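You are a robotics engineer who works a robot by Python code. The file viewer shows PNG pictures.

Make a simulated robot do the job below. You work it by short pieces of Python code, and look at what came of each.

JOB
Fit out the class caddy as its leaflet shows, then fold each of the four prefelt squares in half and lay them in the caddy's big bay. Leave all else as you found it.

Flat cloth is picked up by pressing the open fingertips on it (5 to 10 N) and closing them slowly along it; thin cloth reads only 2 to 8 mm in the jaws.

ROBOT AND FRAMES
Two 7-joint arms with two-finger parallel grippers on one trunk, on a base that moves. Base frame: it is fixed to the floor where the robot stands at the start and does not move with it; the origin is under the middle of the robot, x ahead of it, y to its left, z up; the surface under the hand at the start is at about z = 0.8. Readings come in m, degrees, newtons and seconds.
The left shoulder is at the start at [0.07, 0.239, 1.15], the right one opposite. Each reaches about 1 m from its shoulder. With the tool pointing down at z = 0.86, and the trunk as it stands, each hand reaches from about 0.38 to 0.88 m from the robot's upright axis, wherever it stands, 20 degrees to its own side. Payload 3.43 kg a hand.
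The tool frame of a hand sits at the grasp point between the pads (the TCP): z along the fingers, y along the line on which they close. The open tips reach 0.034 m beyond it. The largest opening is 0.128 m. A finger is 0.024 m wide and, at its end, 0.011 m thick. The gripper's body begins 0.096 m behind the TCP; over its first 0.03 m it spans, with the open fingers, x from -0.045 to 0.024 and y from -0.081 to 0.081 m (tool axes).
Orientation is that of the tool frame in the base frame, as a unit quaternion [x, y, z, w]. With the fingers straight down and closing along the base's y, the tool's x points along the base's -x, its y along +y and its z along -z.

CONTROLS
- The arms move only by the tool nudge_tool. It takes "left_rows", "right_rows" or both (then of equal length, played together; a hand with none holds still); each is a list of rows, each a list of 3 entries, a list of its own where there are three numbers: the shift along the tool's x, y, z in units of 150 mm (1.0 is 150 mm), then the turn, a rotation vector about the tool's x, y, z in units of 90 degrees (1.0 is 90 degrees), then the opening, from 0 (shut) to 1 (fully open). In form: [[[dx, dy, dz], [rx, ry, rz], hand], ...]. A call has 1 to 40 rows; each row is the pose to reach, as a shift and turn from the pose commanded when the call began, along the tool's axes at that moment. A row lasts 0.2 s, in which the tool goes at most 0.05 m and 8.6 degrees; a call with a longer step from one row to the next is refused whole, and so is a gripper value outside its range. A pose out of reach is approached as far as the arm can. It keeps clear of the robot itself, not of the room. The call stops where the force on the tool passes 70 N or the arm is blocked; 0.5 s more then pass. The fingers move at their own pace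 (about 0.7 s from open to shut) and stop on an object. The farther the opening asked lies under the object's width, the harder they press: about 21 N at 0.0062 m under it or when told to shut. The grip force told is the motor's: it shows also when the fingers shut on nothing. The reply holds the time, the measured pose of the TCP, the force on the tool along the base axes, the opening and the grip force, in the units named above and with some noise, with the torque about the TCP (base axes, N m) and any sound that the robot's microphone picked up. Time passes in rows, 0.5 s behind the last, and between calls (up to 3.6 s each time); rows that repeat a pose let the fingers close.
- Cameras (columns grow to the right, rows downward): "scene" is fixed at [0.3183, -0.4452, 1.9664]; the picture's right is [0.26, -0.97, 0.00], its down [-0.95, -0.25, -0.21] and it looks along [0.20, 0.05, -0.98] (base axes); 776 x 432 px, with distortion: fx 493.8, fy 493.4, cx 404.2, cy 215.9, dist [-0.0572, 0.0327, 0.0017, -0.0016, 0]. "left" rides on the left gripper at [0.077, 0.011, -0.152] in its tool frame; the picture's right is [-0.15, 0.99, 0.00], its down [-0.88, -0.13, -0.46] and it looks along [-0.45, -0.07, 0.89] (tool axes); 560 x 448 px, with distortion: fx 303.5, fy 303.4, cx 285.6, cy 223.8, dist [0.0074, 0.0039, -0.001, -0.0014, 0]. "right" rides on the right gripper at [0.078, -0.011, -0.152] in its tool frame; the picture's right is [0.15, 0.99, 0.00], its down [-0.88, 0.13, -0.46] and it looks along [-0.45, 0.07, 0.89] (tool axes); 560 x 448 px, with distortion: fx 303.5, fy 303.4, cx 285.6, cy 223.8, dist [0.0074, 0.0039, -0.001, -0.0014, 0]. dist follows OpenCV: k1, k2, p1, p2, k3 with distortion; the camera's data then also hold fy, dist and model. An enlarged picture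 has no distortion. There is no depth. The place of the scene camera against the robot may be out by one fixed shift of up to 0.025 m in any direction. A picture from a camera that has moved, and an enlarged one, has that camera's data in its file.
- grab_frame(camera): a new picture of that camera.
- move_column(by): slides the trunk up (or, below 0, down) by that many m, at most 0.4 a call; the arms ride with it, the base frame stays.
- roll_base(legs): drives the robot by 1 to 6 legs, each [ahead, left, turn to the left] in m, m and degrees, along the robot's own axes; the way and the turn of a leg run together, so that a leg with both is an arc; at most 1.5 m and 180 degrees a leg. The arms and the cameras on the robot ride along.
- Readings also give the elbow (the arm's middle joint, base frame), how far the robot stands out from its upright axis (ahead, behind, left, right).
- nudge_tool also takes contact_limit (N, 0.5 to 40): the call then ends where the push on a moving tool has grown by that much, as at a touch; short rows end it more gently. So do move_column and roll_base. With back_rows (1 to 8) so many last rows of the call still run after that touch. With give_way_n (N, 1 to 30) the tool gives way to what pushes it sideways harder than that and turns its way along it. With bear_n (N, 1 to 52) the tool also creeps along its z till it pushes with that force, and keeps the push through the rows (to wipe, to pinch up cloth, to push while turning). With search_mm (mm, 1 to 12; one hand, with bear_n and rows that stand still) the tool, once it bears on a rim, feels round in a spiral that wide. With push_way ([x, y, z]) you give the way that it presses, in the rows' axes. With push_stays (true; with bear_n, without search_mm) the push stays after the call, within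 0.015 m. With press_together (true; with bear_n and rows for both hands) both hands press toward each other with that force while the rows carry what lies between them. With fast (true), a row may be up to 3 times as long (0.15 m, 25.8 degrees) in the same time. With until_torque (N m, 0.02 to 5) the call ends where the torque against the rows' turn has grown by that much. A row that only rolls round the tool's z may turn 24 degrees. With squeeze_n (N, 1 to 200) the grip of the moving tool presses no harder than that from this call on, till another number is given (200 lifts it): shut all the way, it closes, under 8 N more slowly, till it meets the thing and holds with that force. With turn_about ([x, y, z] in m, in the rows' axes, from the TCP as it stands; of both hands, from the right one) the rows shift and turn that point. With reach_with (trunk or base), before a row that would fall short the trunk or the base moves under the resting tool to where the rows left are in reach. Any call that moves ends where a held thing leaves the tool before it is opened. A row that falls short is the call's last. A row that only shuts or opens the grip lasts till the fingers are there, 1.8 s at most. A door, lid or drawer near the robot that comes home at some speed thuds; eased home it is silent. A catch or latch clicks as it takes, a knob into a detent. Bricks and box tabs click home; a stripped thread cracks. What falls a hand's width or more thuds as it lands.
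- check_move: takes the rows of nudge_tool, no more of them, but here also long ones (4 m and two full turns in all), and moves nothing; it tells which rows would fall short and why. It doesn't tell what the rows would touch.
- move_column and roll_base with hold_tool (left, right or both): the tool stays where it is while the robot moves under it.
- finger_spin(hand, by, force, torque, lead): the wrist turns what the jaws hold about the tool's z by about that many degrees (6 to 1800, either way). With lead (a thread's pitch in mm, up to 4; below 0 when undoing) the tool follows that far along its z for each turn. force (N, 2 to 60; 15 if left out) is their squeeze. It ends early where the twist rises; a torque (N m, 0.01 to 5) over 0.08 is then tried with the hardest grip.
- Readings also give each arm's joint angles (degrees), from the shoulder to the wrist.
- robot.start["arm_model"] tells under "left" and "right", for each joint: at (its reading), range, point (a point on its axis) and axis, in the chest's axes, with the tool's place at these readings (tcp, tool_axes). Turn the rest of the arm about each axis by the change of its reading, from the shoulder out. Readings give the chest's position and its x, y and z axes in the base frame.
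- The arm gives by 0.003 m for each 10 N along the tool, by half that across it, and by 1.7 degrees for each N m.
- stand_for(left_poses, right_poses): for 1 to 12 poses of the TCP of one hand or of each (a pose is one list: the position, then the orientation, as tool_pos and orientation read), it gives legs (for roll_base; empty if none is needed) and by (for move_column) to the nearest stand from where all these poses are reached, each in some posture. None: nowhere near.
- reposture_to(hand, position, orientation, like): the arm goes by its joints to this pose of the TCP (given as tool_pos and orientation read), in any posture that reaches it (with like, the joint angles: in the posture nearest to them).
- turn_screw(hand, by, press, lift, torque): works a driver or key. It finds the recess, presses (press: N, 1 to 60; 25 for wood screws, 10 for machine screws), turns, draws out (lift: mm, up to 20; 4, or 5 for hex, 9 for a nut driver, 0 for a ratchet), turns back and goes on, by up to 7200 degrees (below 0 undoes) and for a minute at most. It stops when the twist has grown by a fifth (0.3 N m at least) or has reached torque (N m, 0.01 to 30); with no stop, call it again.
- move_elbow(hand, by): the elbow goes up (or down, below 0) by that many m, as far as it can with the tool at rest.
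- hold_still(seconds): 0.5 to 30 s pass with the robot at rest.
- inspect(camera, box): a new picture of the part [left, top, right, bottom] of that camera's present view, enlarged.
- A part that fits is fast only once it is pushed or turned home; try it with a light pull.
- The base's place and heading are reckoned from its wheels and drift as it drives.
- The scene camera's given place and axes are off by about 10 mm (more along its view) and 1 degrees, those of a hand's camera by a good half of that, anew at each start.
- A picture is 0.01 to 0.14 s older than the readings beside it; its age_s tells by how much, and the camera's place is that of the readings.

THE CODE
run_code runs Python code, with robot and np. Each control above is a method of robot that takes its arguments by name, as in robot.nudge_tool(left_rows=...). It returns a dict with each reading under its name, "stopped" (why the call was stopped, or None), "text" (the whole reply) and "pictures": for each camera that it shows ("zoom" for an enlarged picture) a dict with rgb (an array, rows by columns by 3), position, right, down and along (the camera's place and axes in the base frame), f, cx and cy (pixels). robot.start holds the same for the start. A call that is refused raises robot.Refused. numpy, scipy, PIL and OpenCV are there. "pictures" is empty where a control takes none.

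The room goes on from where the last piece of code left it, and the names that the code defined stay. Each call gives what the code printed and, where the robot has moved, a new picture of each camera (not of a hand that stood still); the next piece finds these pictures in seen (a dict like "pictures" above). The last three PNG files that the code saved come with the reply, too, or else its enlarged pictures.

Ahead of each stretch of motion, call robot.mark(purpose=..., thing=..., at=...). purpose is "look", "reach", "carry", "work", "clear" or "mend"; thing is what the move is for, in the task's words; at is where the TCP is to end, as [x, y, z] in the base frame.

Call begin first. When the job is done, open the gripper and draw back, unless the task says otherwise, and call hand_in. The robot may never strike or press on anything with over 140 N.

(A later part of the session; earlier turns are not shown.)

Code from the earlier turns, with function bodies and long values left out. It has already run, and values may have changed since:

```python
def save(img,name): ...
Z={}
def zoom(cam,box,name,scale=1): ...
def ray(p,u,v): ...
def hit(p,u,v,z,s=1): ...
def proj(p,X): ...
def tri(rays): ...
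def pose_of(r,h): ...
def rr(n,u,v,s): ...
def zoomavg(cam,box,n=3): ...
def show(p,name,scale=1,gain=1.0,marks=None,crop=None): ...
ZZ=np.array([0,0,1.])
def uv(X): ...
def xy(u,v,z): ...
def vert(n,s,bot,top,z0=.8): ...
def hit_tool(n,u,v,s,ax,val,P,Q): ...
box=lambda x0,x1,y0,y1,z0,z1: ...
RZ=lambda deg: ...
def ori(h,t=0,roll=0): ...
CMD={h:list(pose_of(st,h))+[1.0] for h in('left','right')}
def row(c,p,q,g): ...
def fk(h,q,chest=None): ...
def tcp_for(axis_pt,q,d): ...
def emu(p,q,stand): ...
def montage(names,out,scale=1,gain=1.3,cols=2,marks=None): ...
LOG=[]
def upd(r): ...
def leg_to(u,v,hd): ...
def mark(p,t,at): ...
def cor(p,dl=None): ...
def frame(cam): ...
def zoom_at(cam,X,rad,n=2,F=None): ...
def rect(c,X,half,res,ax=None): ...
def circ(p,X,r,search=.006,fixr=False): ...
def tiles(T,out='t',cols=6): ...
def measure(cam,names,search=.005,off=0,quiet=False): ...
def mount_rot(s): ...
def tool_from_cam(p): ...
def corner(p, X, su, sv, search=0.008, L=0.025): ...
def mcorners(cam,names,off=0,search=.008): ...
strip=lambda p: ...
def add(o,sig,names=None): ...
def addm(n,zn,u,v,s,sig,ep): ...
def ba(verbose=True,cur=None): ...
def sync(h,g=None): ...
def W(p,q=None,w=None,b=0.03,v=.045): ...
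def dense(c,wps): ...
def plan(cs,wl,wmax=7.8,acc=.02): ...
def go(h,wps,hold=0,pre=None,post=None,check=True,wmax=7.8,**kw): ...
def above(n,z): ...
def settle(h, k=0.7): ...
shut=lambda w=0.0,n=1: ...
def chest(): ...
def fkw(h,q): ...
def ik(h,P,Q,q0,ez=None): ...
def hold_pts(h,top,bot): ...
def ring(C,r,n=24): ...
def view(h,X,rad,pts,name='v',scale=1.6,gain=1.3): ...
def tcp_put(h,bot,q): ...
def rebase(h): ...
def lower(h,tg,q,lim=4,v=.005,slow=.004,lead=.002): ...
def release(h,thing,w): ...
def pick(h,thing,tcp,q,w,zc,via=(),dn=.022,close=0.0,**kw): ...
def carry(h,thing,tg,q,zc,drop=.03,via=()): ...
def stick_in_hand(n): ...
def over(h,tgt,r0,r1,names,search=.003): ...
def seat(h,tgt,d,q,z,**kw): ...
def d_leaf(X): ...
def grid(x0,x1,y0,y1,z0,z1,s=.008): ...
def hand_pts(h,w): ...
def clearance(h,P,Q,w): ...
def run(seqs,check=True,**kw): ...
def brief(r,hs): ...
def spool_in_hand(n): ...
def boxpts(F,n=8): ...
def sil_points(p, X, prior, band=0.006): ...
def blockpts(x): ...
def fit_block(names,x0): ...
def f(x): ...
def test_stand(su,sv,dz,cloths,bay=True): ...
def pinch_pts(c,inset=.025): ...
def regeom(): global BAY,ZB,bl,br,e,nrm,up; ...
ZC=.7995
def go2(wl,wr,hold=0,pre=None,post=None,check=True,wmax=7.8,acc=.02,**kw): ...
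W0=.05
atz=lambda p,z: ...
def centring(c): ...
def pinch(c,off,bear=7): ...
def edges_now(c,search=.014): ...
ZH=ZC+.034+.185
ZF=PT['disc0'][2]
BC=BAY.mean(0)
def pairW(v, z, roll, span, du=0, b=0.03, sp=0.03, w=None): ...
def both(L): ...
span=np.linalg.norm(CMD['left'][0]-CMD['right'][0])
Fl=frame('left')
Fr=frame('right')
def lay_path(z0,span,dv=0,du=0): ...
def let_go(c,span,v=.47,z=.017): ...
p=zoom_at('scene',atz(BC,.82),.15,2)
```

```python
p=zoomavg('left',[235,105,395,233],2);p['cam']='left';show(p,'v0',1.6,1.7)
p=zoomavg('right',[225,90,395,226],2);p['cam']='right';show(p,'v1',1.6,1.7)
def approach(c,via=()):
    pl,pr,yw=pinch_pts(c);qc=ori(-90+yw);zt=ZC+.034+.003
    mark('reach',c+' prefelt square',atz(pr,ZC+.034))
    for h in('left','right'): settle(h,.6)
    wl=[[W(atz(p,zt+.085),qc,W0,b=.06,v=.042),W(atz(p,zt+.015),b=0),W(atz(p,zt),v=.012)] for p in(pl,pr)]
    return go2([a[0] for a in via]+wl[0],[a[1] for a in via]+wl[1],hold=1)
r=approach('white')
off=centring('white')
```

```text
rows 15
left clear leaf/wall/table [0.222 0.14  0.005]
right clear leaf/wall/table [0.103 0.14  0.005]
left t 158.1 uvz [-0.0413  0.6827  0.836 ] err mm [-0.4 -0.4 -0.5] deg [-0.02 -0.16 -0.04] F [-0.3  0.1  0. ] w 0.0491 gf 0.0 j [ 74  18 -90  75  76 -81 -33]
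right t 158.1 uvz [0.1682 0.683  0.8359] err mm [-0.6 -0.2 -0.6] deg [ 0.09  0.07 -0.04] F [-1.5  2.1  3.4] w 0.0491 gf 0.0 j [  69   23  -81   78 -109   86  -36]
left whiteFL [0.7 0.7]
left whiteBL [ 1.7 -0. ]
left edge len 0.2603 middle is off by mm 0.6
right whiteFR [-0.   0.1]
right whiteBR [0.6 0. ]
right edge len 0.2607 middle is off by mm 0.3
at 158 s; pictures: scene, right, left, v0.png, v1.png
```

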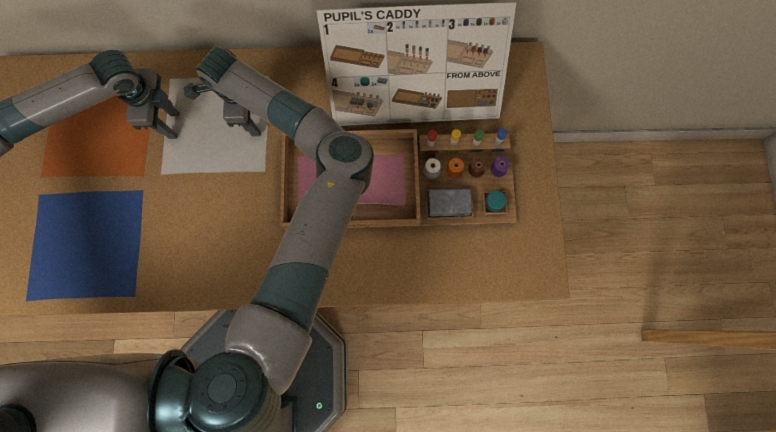

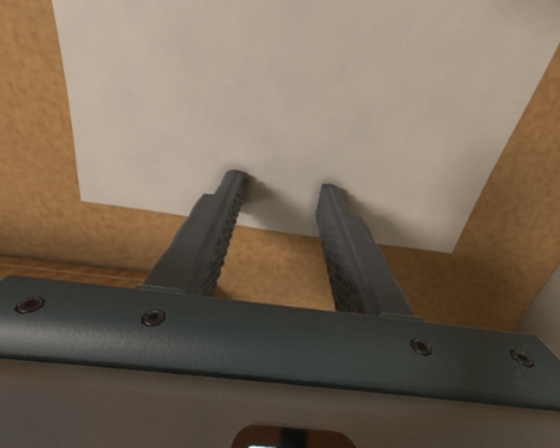

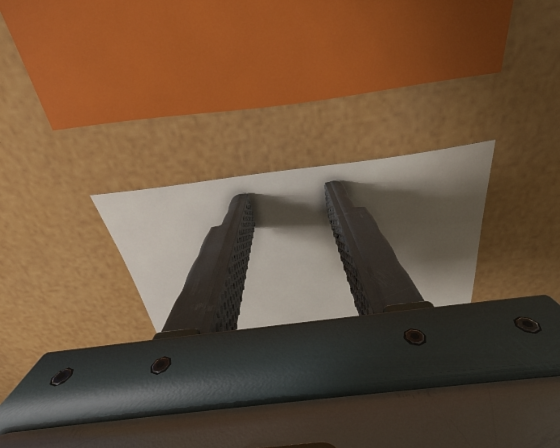

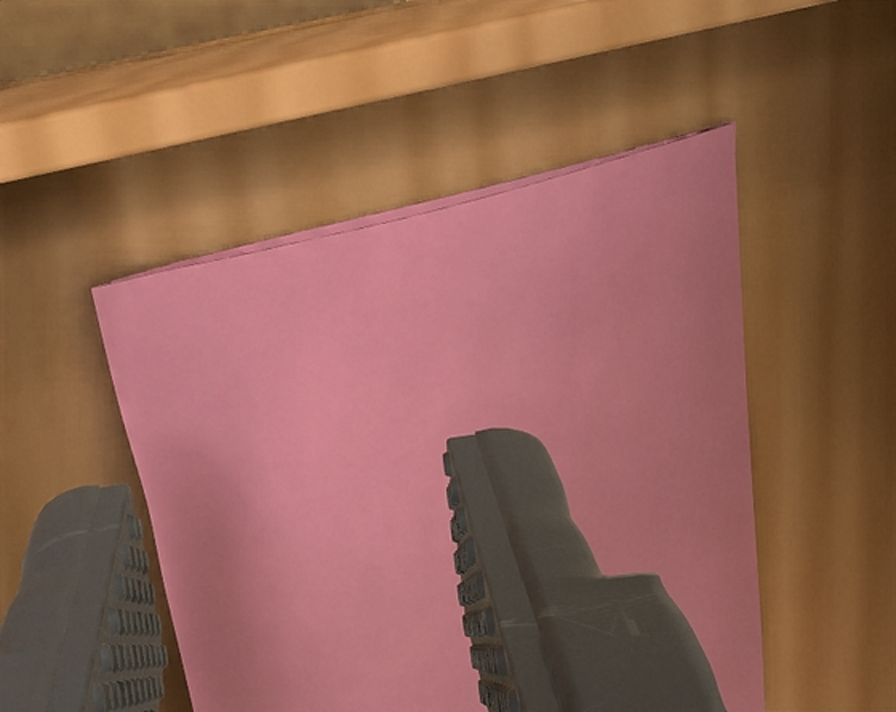

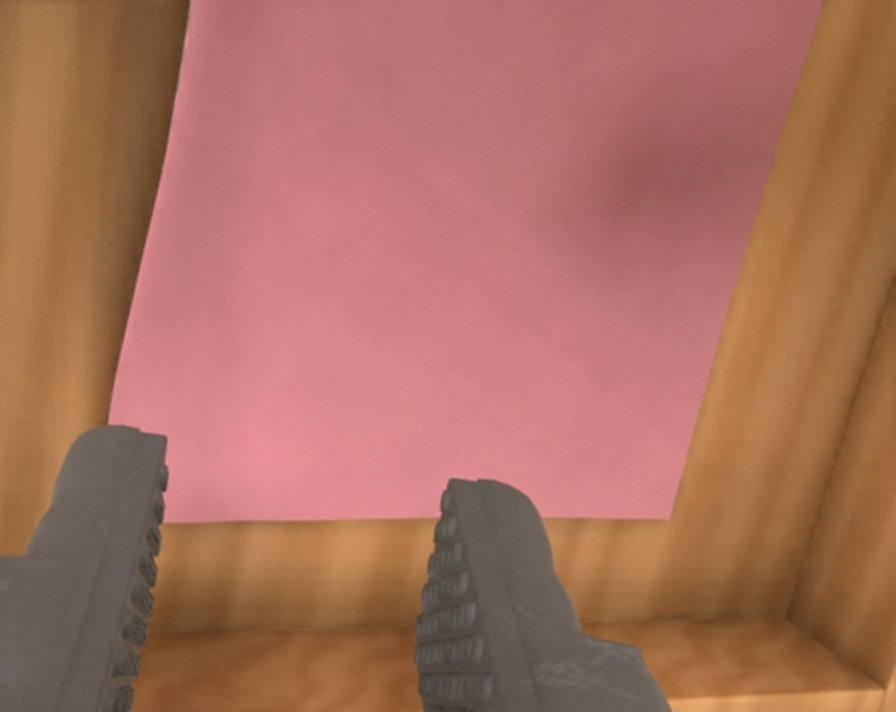

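```python
def fold_up(c,shift=0):
    mark('work',c+' prefelt square',atz(CMD['right'][0],ZH)+shift)
    r=go2(*[[W(atz(CMD[h][0],ZC+.06),b=0,v=.015),W(atz(CMD[h][0],ZH-.05),b=.03,v=.028),W(atz(CMD[h][0],ZH+.003)+shift,v=.028)] for h in('left','right')],hold=0)
    return r
r=pinch('white',off)
assert all(.001<r[h+'_gripper_width']<.009 for h in('left','right'))
edges_now('white')
r=fold_up('white')
mid=(CMD['left'][0]+CMD['right'][0])/2
p=zoom_at('scene',mid-.09*ZZ,.15,2);show(p,'v2',1.3,1.3)
```

```text
left clear leaf/wall/table [0.358 0.139 0.005]
right clear leaf/wall/table [0.15  0.14  0.005]
left t 166.3 uvz [-0.0401  0.6823  0.8353] err mm [ 1.1 -1.1 -0.8] deg [-0.1  -0.12  0.08] F [ 0.2 -3.2  6.9] w 0.0044 gf 5.9 j [ 73  18 -89  74  76 -81 -33]
right t 166.3 uvz [0.1689 0.6829 0.8358] err mm [ 0.5 -0.5 -0.3] deg [ 0.   -0.14  0.15] F [-0.   0.6  6.9] w 0.004 gf 2.8 j [  69   23  -82   77 -109   86  -36]
left whiteFL [-1.4 23.2]
left whiteBL [  5.  -10.9]
left front/back half [0.1064 0.1205]
right whiteFR [-2.  14.4]
right whiteBR [  4.1 -16. ]
right front/back half [0.1158 0.1146]
rows 9
left clear leaf/wall/table [0.357 0.14  0.014]
right clear leaf/wall/table [0.151 0.14  0.014]
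left t 168.7 uvz [-0.0402  0.6828  1.0177] err mm [-0.2  0.5 -3.8] deg [0.09 0.07 0.07] F [ 0.1 -0.  -0.6] w 0.0026 gf 2.0 j [ 86  20 -83  82  85 -95 -30]
right t 168.7 uvz [0.1687 0.6839 1.0175] err mm [-0.1  1.  -4. ] deg [-0.16  0.02 -0.  ] F [ 0.1  0.2 -0.2] w 0.0022 gf 20.5 j [ 82  25 -76  84 -98 100 -32]
at 169 s; pictures: scene, right, left, v2.png
```

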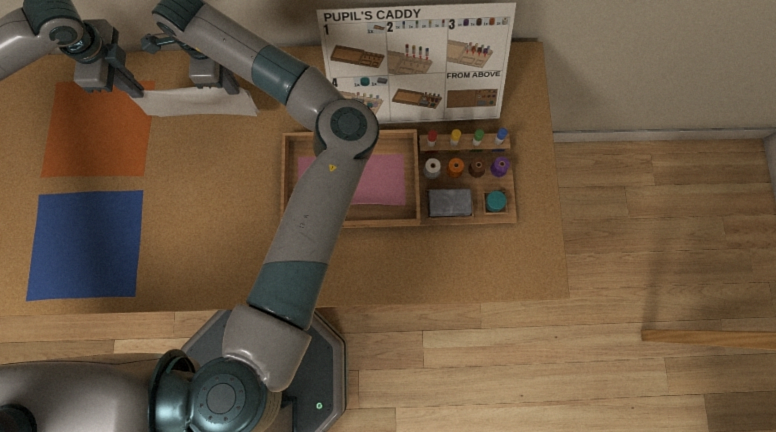

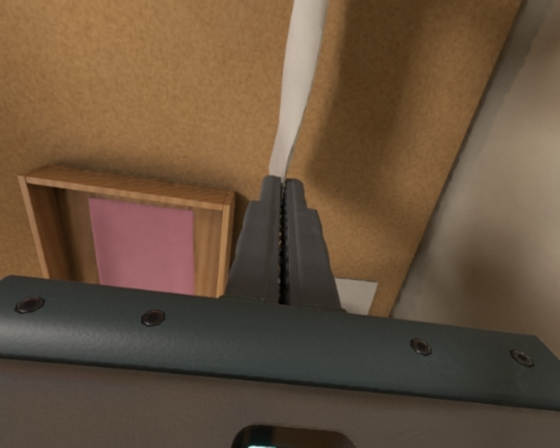

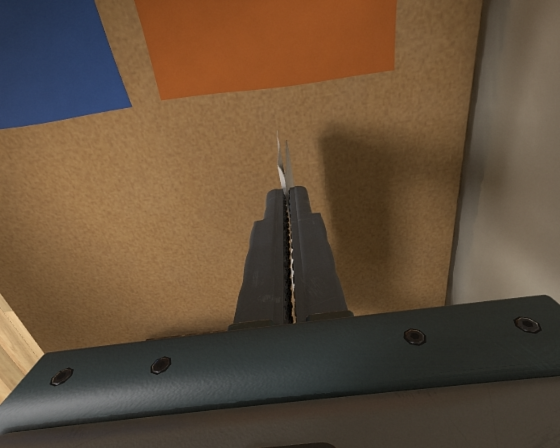

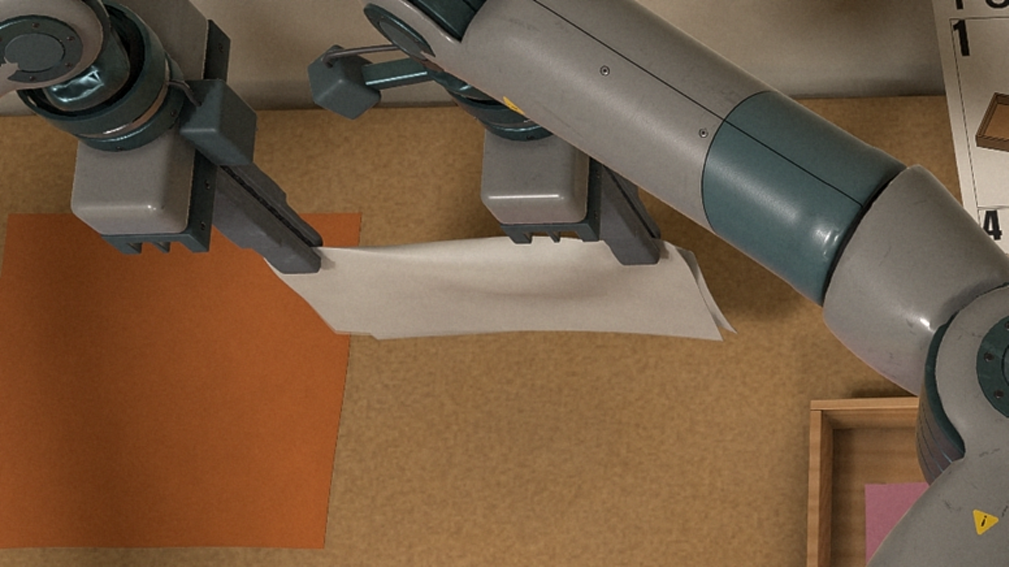

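```python
p=zoomavg('left',[230,110,340,198],3);p['cam']='left';Z['wl']=p;show(p,'v0',1.6,1.4)
p=zoom_at('scene',CMD['left'][0]-.11*ZZ,.05,3);Z['wsl']=p;show(p,'v1',1.6,1.5)
p=zoom_at('scene',CMD['right'][0]-.11*ZZ,.05,3);Z['wsr']=p;show(p,'v2',1.6,1.5)
for l in LOG[-3:]: print(l['text'][:900].replace('\n',' | '),'\n')
```

```text
time: 158.1 | left_tool_pos: [0.6431, 0.2328, 0.836] | left_orientation: [0.599, 0.801, -0.001, 0.001] | left_force: [0.0, 0.3, 0.0] | left_wrist_torque: [-0.03, -0.01, 0.02] | left_gripper_width: 0.0491 | left_grip_force: 0.0 | left_joint angles: [73.6, 18.4, -89.5, 74.7, 76.0, -81.2, -33.1] | left_elbow: [0.365, 0.423, 1.134] | right_tool_pos: [0.7027, 0.032, 0.8359] | right_orientation: [0.599, 0.801, 0.001, 0.0] | right_force: [1.6, 2.0, 3.4] | right_wrist_torque: [0.09, 0.08, 0.0] | right_gripper_width: 0.0491 | right_grip_force: 0.0 | right_joint angles: [69.0, 23.3, -81.4, 77.7, -109.1, 85.6, -36.1] | right_elbow: [0.555, -0.275, 1.11] | left joints allow a turn about the tool's z of: [140.0, -210.0] | right joints allow a turn about the tool's z of: [230.0, -130.0] | trunk travel left (down, up): [-0.731, 0.209] | robot x, y, heading: [0.0148, -0.0414, 16.6] | stands out: [0.75, 0.3, 0.42, 0.46] | chest position: [0.0203,  

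time: 166.3 | left_tool_pos: [0.6431, 0.2315, 0.8353] | left_orientation: [0.598, 0.801, -0.002, 0.001] | left_force: [-3.0, -1.1, 6.9] | left_mean force: [-2.17, -1.01, 7.0] | left_wrist_torque: [-0.11, 0.13, -0.02] | left_gripper_width: 0.0044 | left_grip_force: 5.9 | left_joint angles: [73.3, 18.2, -89.2, 74.1, 75.9, -81.3, -33.4] | left_elbow: [0.366, 0.421, 1.132] | right_tool_pos: [0.7028, 0.0313, 0.8358] | right_orientation: [0.598, 0.802, 0.0, 0.001] | right_force: [0.6, 0.2, 6.9] | right_mean force: [0.45, 0.54, 6.86] | right_wrist_torque: [0.07, 0.04, 0.0] | right_gripper_width: 0.004 | right_grip_force: 2.8 | right_joint angles: [69.0, 23.1, -81.5, 77.2, -109.1, 85.6, -36.5] | right_elbow: [0.555, -0.274, 1.11] | left joints allow a turn about the tool's z of: [140.0, -250.0] | right joints allow a turn about the tool's z of: [240.0, -130.0] | trunk travel left (down, up): [-0.731, 0.209] | robot x, y, heading: [0.0148, 

time: 168.7 | left_tool_pos: [0.6435, 0.2318, 1.0177] | left_orientation: [0.598, 0.802, -0.001, 0.001] | left_force: [0.0, -0.1, -0.6] | left_wrist_torque: [0.01, -0.02, 0.0] | left_gripper_width: 0.0026 | left_grip_force: 2.0 | left_joint angles: [86.2, 20.3, -82.6, 81.5, 85.3, -95.2, -29.5] | left_elbow: [0.373, 0.44, 1.228] | right_tool_pos: [0.7037, 0.0317, 1.0175] | right_orientation: [0.598, 0.802, -0.001, 0.0] | right_force: [0.2, 0.0, -0.2] | right_wrist_torque: [0.01, 0.04, 0.02] | right_gripper_width: 0.0022 | right_grip_force: 20.5 | right_joint angles: [82.2, 24.8, -75.9, 83.9, -98.5, 99.9, -32.4] | right_elbow: [0.576, -0.281, 1.204] | left joints allow a turn about the tool's z of: [140.0, -200.0] | right joints allow a turn about the tool's z of: [210.0, -140.0] | trunk travel left (down, up): [-0.731, 0.209] | robot x, y, heading: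 [0.0148, -0.0415, 16.5] | stands out: [0.75, 0.3, 0.43, 0.47] | chest position: [0.0
at 170 s; pictures: v0.png, v1.png, v2.png
```

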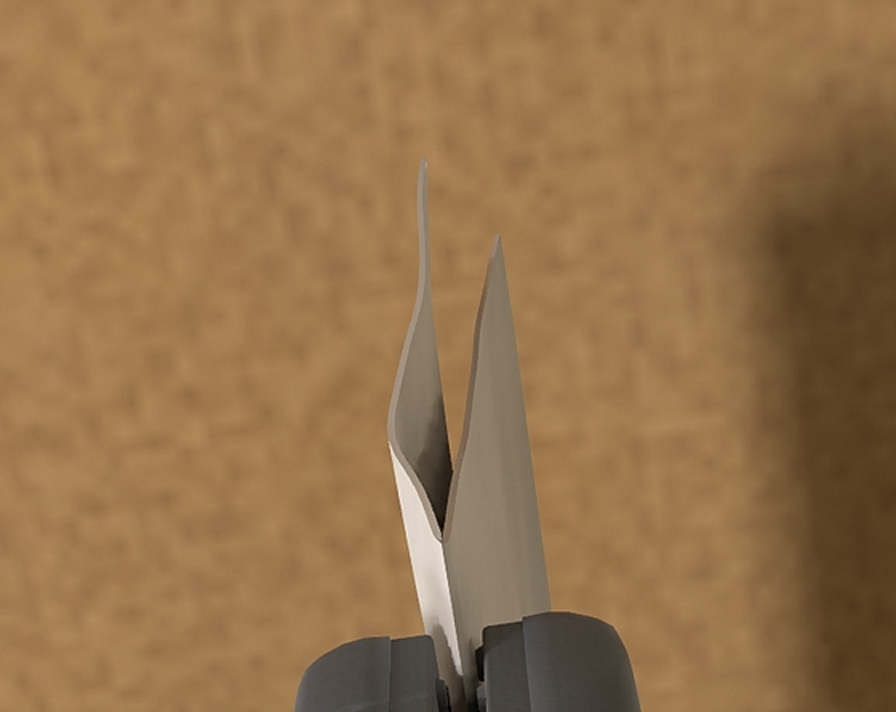

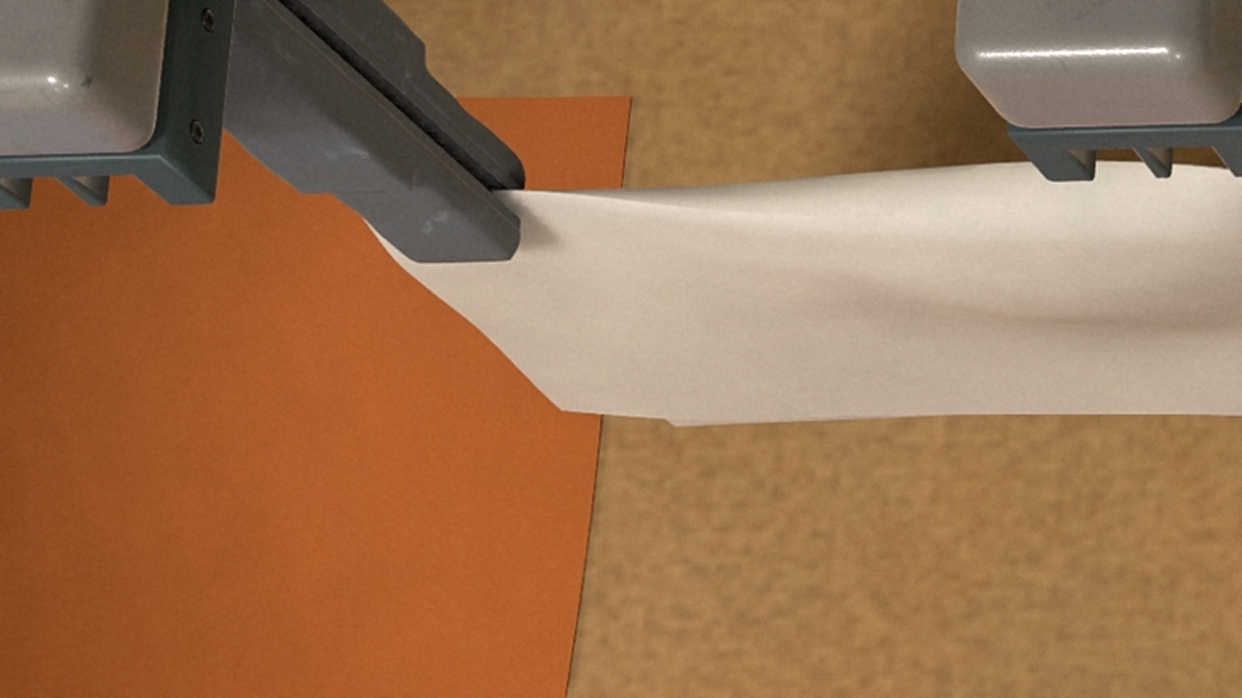

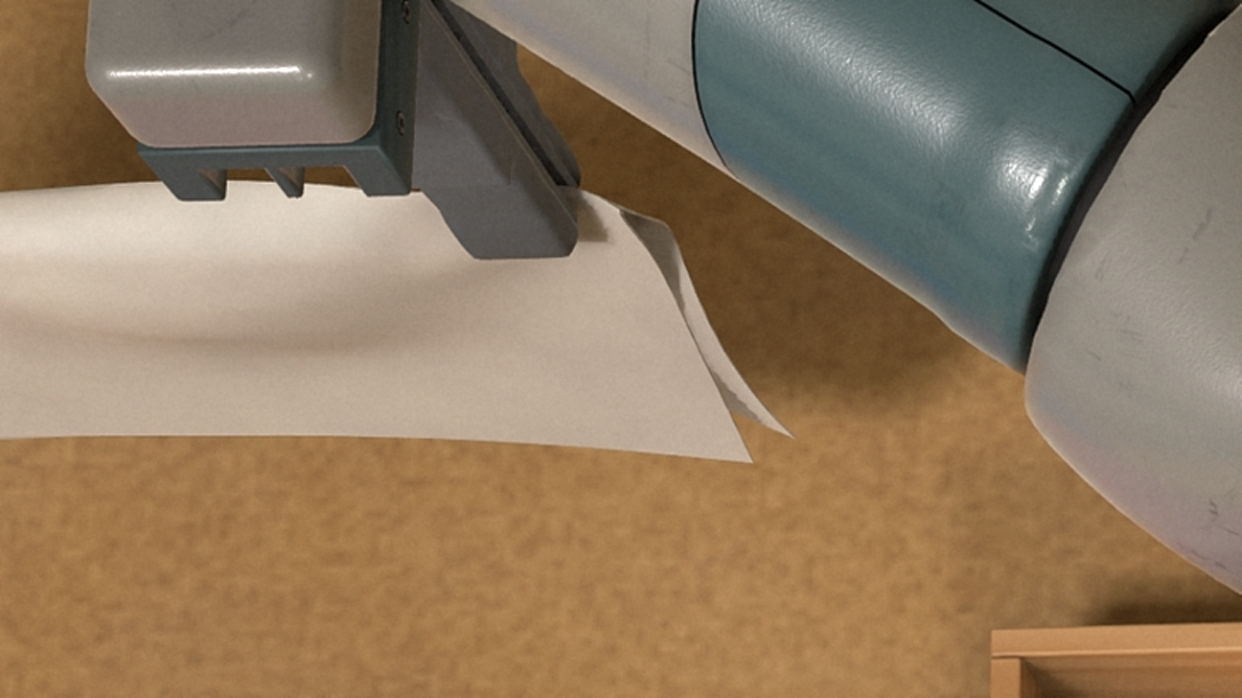

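```python
def to_bay(c,dv,via=()):
    global span
    for h in('left','right'): sync(h)
    span=np.linalg.norm(CMD['left'][0]-CMD['right'][0]);print('span',span)
    L=list(via)+[pairW(.57,.172,-15,span,du=-.08,b=.06,sp=.036),pairW(.59+dv,.17,-25,span,b=.02,sp=.03),pairW(.595+dv,.136,-30,span,sp=.02)]
    mark('carry',c+' prefelt square',pairW(.47+dv,.018,-35,span)[1]['p'])
    return go2(*both(L),hold=1,acc=.012)
r=to_bay('white',.005,via=[pairW(.585,.172,-8,.209,du=-.22,b=.08,sp=.036)])
p=zoomavg('left',[170,100,350,244],2);p['cam']='left';show(p,'v0',1.6,1.5)
p=zoomavg('right',[130,0,410,224],2);p['cam']='right';show(p,'v1',1.6,1.5)
```

```text
span 0.2089595415385476
rows 16
left clear leaf/wall/table [0.137 0.146 0.144]
right clear leaf/wall/table [0.131 0.145 0.143]
left t 174.1 uvz [0.3013 0.5821 0.9749] err mm [-0.  -0.4 -1.3] deg [ 0.02  0.27 -0.12] F [ 0.4 -0.2 -0.2] w 0.0022 gf 21.1 j [ 86 -18 -97  79  57 -88   9]
right t 174.1 uvz [0.5098 0.5826 0.9775] err mm [-0.5 -0.9  1.3] deg [-0.1   0.01 -0.02] F [-0.1 -1.4  0.5] w 0.0022 gf 21.4 j [  65   79  -73  119 -118   64  -45]
at 174 s; pictures: scene, right, left, v0.png, v1.png
```

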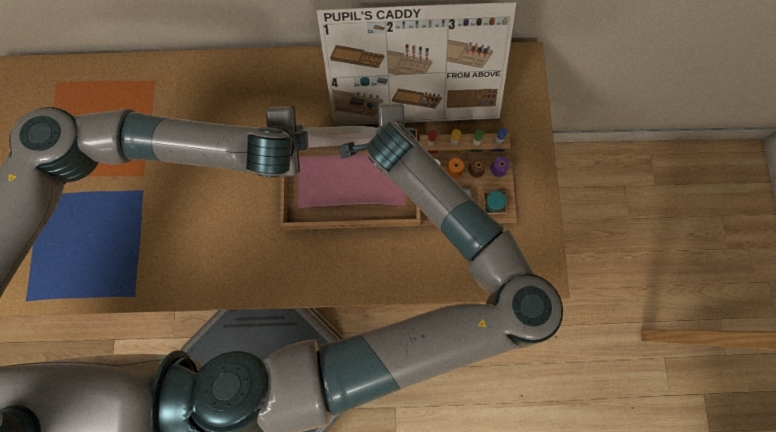

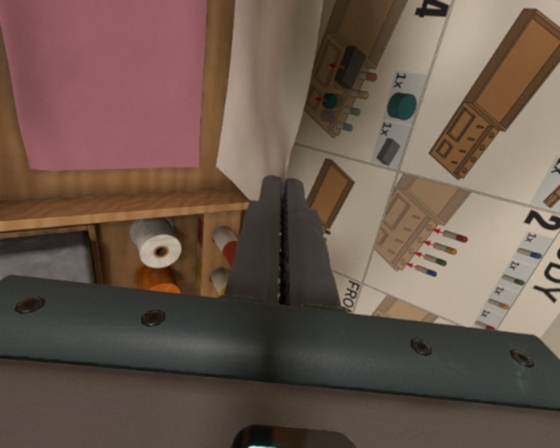

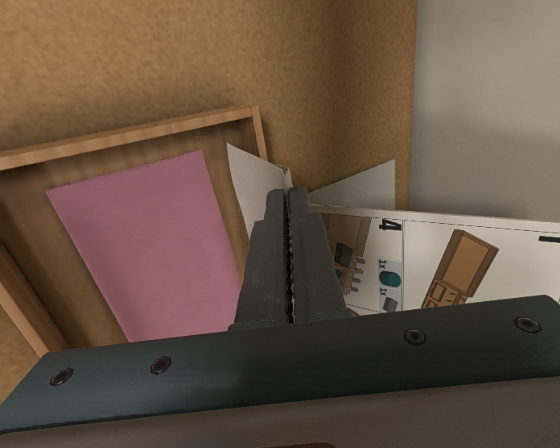

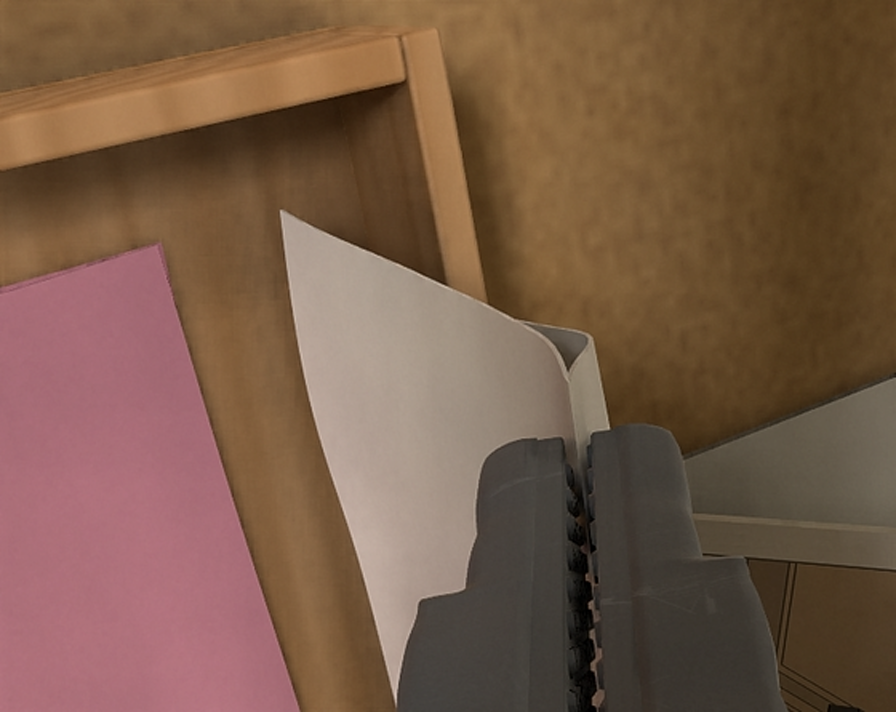

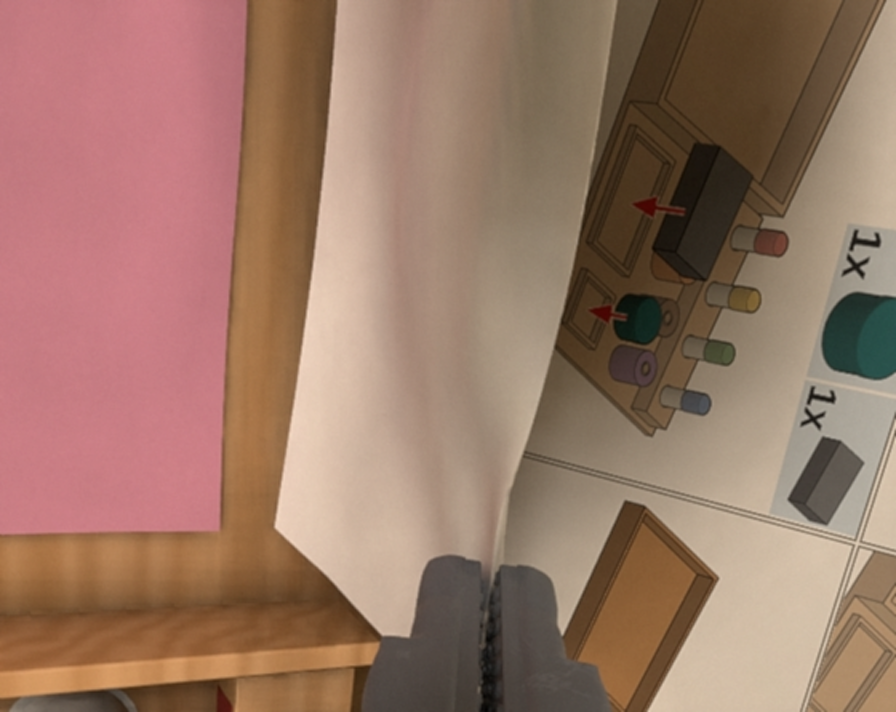

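```python
def lay_path(z0,z1,span,dv=0,du=0):
    pts=[(.594,.113,-31,.014),(.570,.106,-33,.014),(.540,.090,-35,.018),(.505,.060,-35,.018),(.480,.028,-35,.016),(.470,.017,-35,.010)]
    return [pairW(v+dv,z+z0+(z1-z0)*i/5,ro,span,du=du,b=.012,sp=sp) for i,(v,z,ro,sp) in enumerate(pts)]
for h in('left','right'): settle(h,.6)
r=go2(*both(lay_path(-.003,.003,span,.006)),hold=1,acc=.012)
p=zoom_at('scene',atz(BC,.82),.15,2);show(p,'v2',1.6,1.3)
p=zoomavg('left',[235,95,415,239],2);p['cam']='left';show(p,'v0',1.6,1.3)
p=zoomavg('right',[245,100,415,236],2);p['cam']='right';show(p,'v1',1.6,1.3)
```

```text
rows 14
left clear leaf/wall/table [0.128 0.285 0.027]
right clear leaf/wall/table [0.122 0.284 0.027]
left t 177.3 uvz [0.3017 0.4561 0.8585] err mm [-0.2  0.  -0.1] deg [0.04 0.09 0.06] F [ 0.2 -0.4 -0.8] w 0.0022 gf 20.8 j [  74  -23 -110   91   44  -94   30]
right t 177.3 uvz [0.5101 0.4563 0.8595] err mm [-0.8 -0.6  0.9] deg [ 0.01  0.01 -0.23] F [-0.2 -2.   0.6] w 0.0022 gf 20.7 j [  44   89  -83  131 -157   45  -17]
at 177 s; pictures: scene, right, left, v2.png, v0.png, v1.png
```

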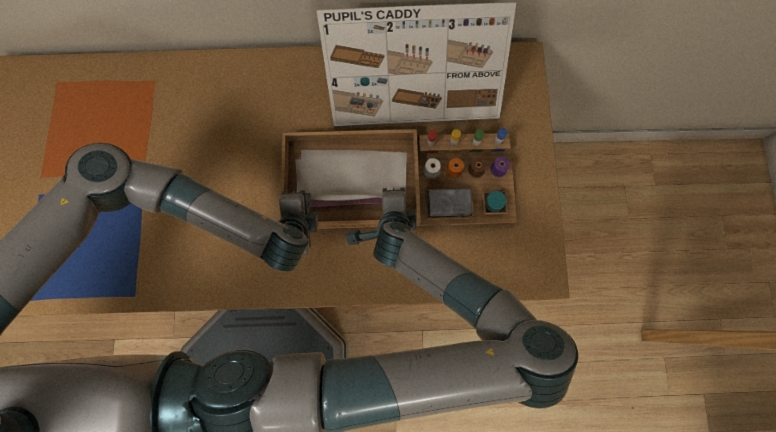

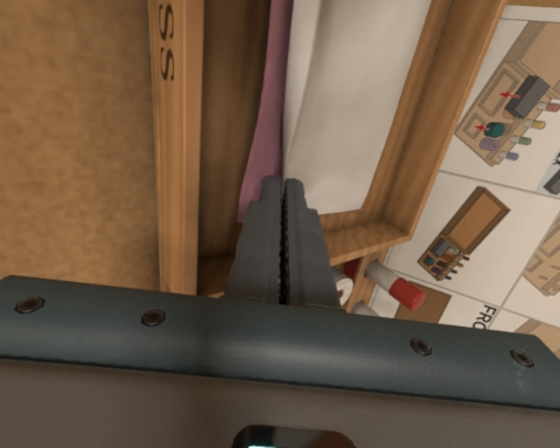

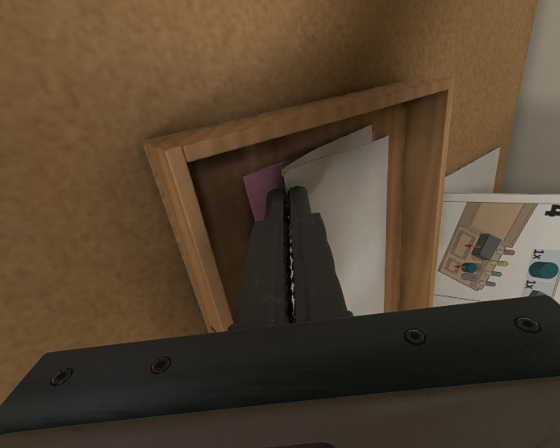

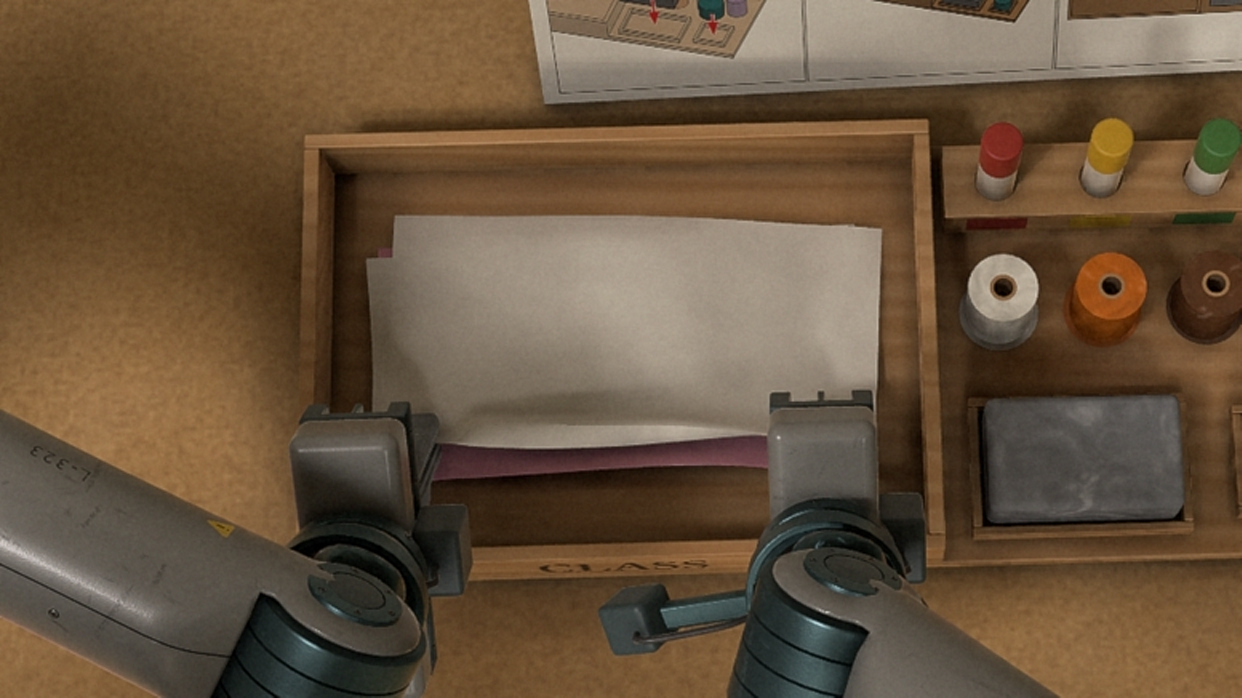

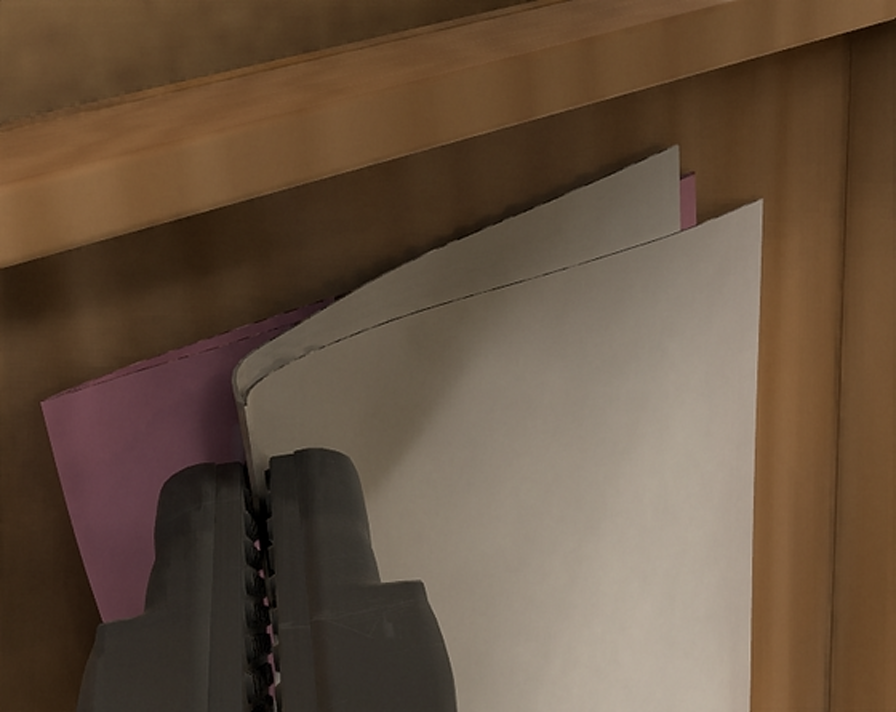

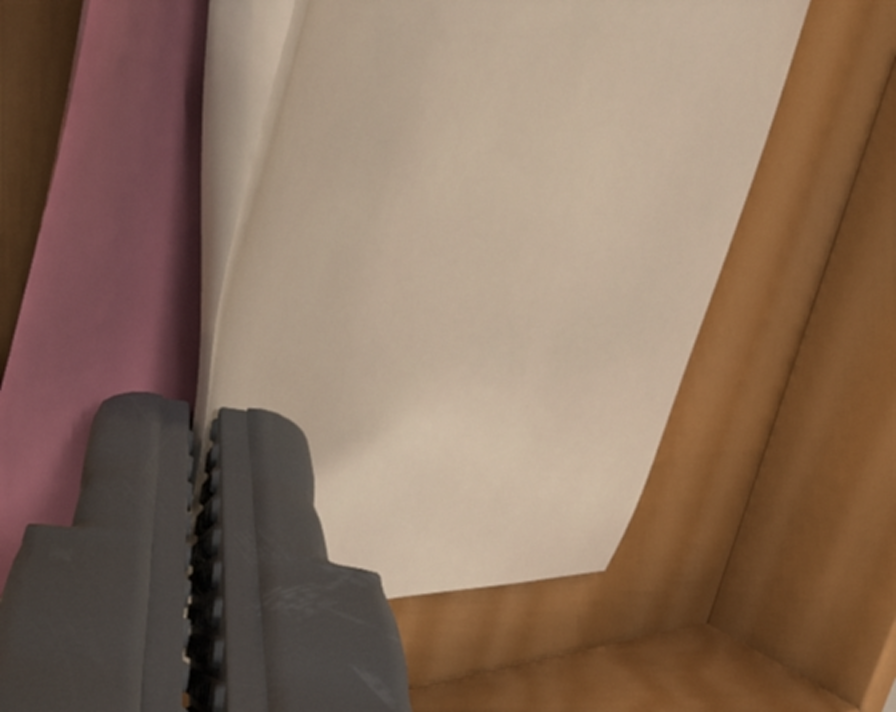

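```python
r=let_go('white',span,.476,.020)
p=zoom_at('scene',atz(BC,.82),.15,3);Z['sw']=p;show(p,'v2',1.6,1.3)
p=zoomavg('left',[235,95,415,239],2);p['cam']='left';Z['lw']=p;show(p,'v0',1.6,1.3)
p=zoomavg('right',[225,90,405,234],2);p['cam']='right';Z['rw']=p;show(p,'v1',1.6,1.3)
```

```text
rows 7
left clear leaf/wall/table [0.183 0.402 0.021]
right clear leaf/wall/table [0.18  0.402 0.022]
left t 179.8 uvz [0.292  0.4432 0.9473] err mm [ 0.1  0.4 -0. ] deg [-0.06  0.05  0.14] F [ 0.  -0.3 -0.7] w 0.0339 gf 0.1 j [ 80 -19 -95  96  60 -98  23]
right t 179.8 uvz [0.5009 0.4436 0.9474] err mm [-0.  -0.1  0.1] deg [-0.1  -0.09  0.02] F [ 0.4 -1.1 -0.2] w 0.0361 gf 0.1 j [  53   91  -70  135 -120   64  -38]
at 180 s; pictures: scene, right, left, v2.png, v0.png, v1.png
```

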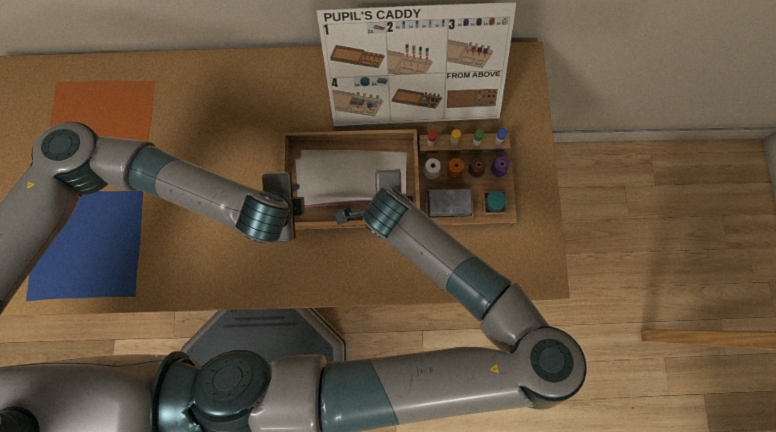

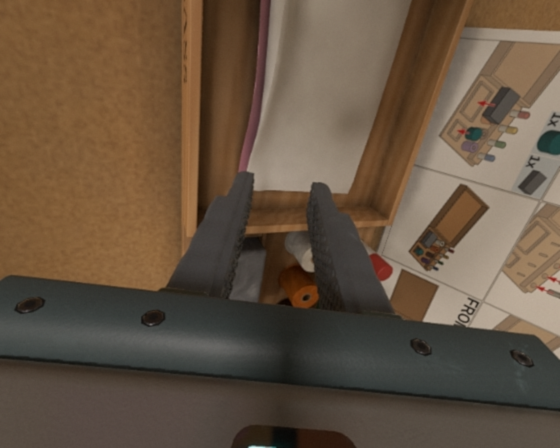

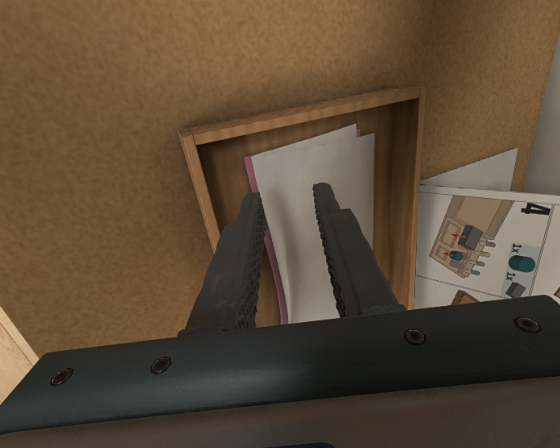

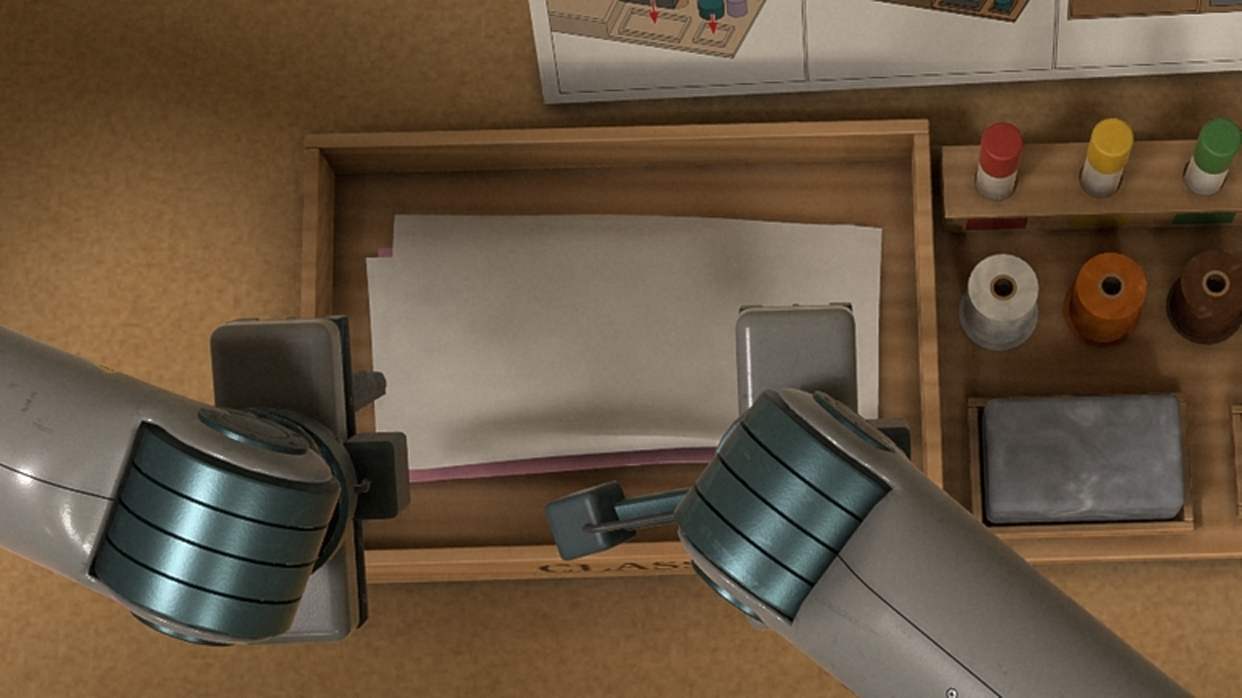

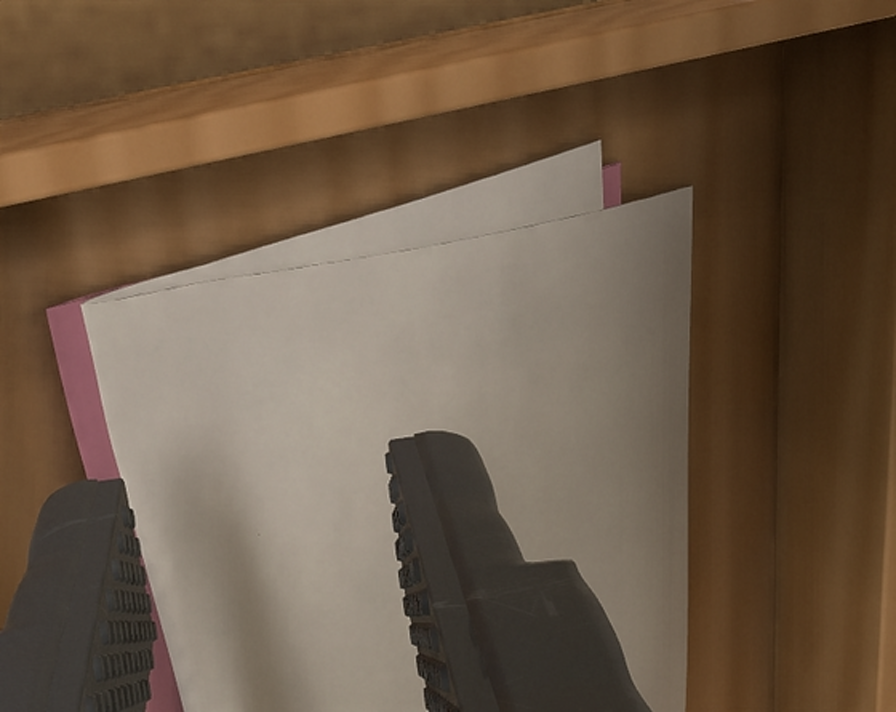

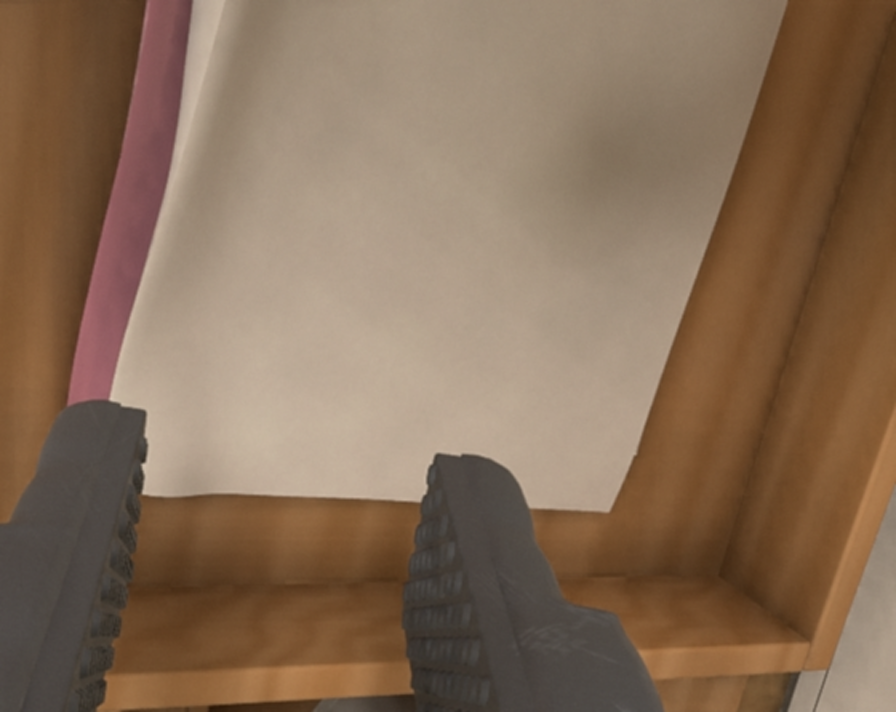

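```python
def rc(n,u,v,s=1.6): return ray(cor(Z[n]),(u+.5)/s-.5,(v+.5)/s-.5)
K={}
for nm,a,b in[('top',(395,215),(693,186)),('bottom',(366,258),(601,140)),('pink',(378,249),(621,163))]:
    X,er=tri([rc('sw',*a),rc('lw',*b)]);K[nm]=X;print(nm,uv(X),np.round(er,4),uv(hit(cor(Z['lw']),*b,ZF+.002,1.6)),uv(hit(cor(Z['sw']),*a,ZF+.002,1.6)))
X,er=tri([rc('sw',882,229),rc('rw',611,513)]);print('top right',uv(X),er)
print('fold left',uv(hit(cor(Z['lw']),80,305,ZF+.006,1.6)),'pink fold left',uv(hit(cor(Z['lw']),46,310,ZF+.003,1.6)),ZF)
p=zoomavg('left',[235,150,335,330],3);p['cam']='left';show(p,'v0',1.6,1.5)
p=zoomavg('right',[180,0,420,192],3);p['cam']='right';show(p,'v1',1.6,1.5)
```

```text
top [0.2855 0.6018 0.8125] [0.0007 0.0007] [0.2858 0.6009 0.8128] [0.285  0.6024 0.8128]
bottom [0.271  0.5773 0.8147] [0.0007 0.0007] [0.2717 0.5779 0.8128] [0.2701 0.5787 0.8128]
pink [0.2769 0.5827 0.8135] [0.0006 0.0006] [0.2774 0.5826 0.8128] [0.2763 0.5835 0.8128]
top right [0.5439 0.5881 0.8133] [np.float64(8.717188293231336e-05), np.float64(8.717188293240362e-05)]
fold left [0.2794 0.4599 0.8168] pink fold left [0.2796 0.454  0.8138] 0.8107768078093378
at 180 s; pictures: v0.png, v1.png
```

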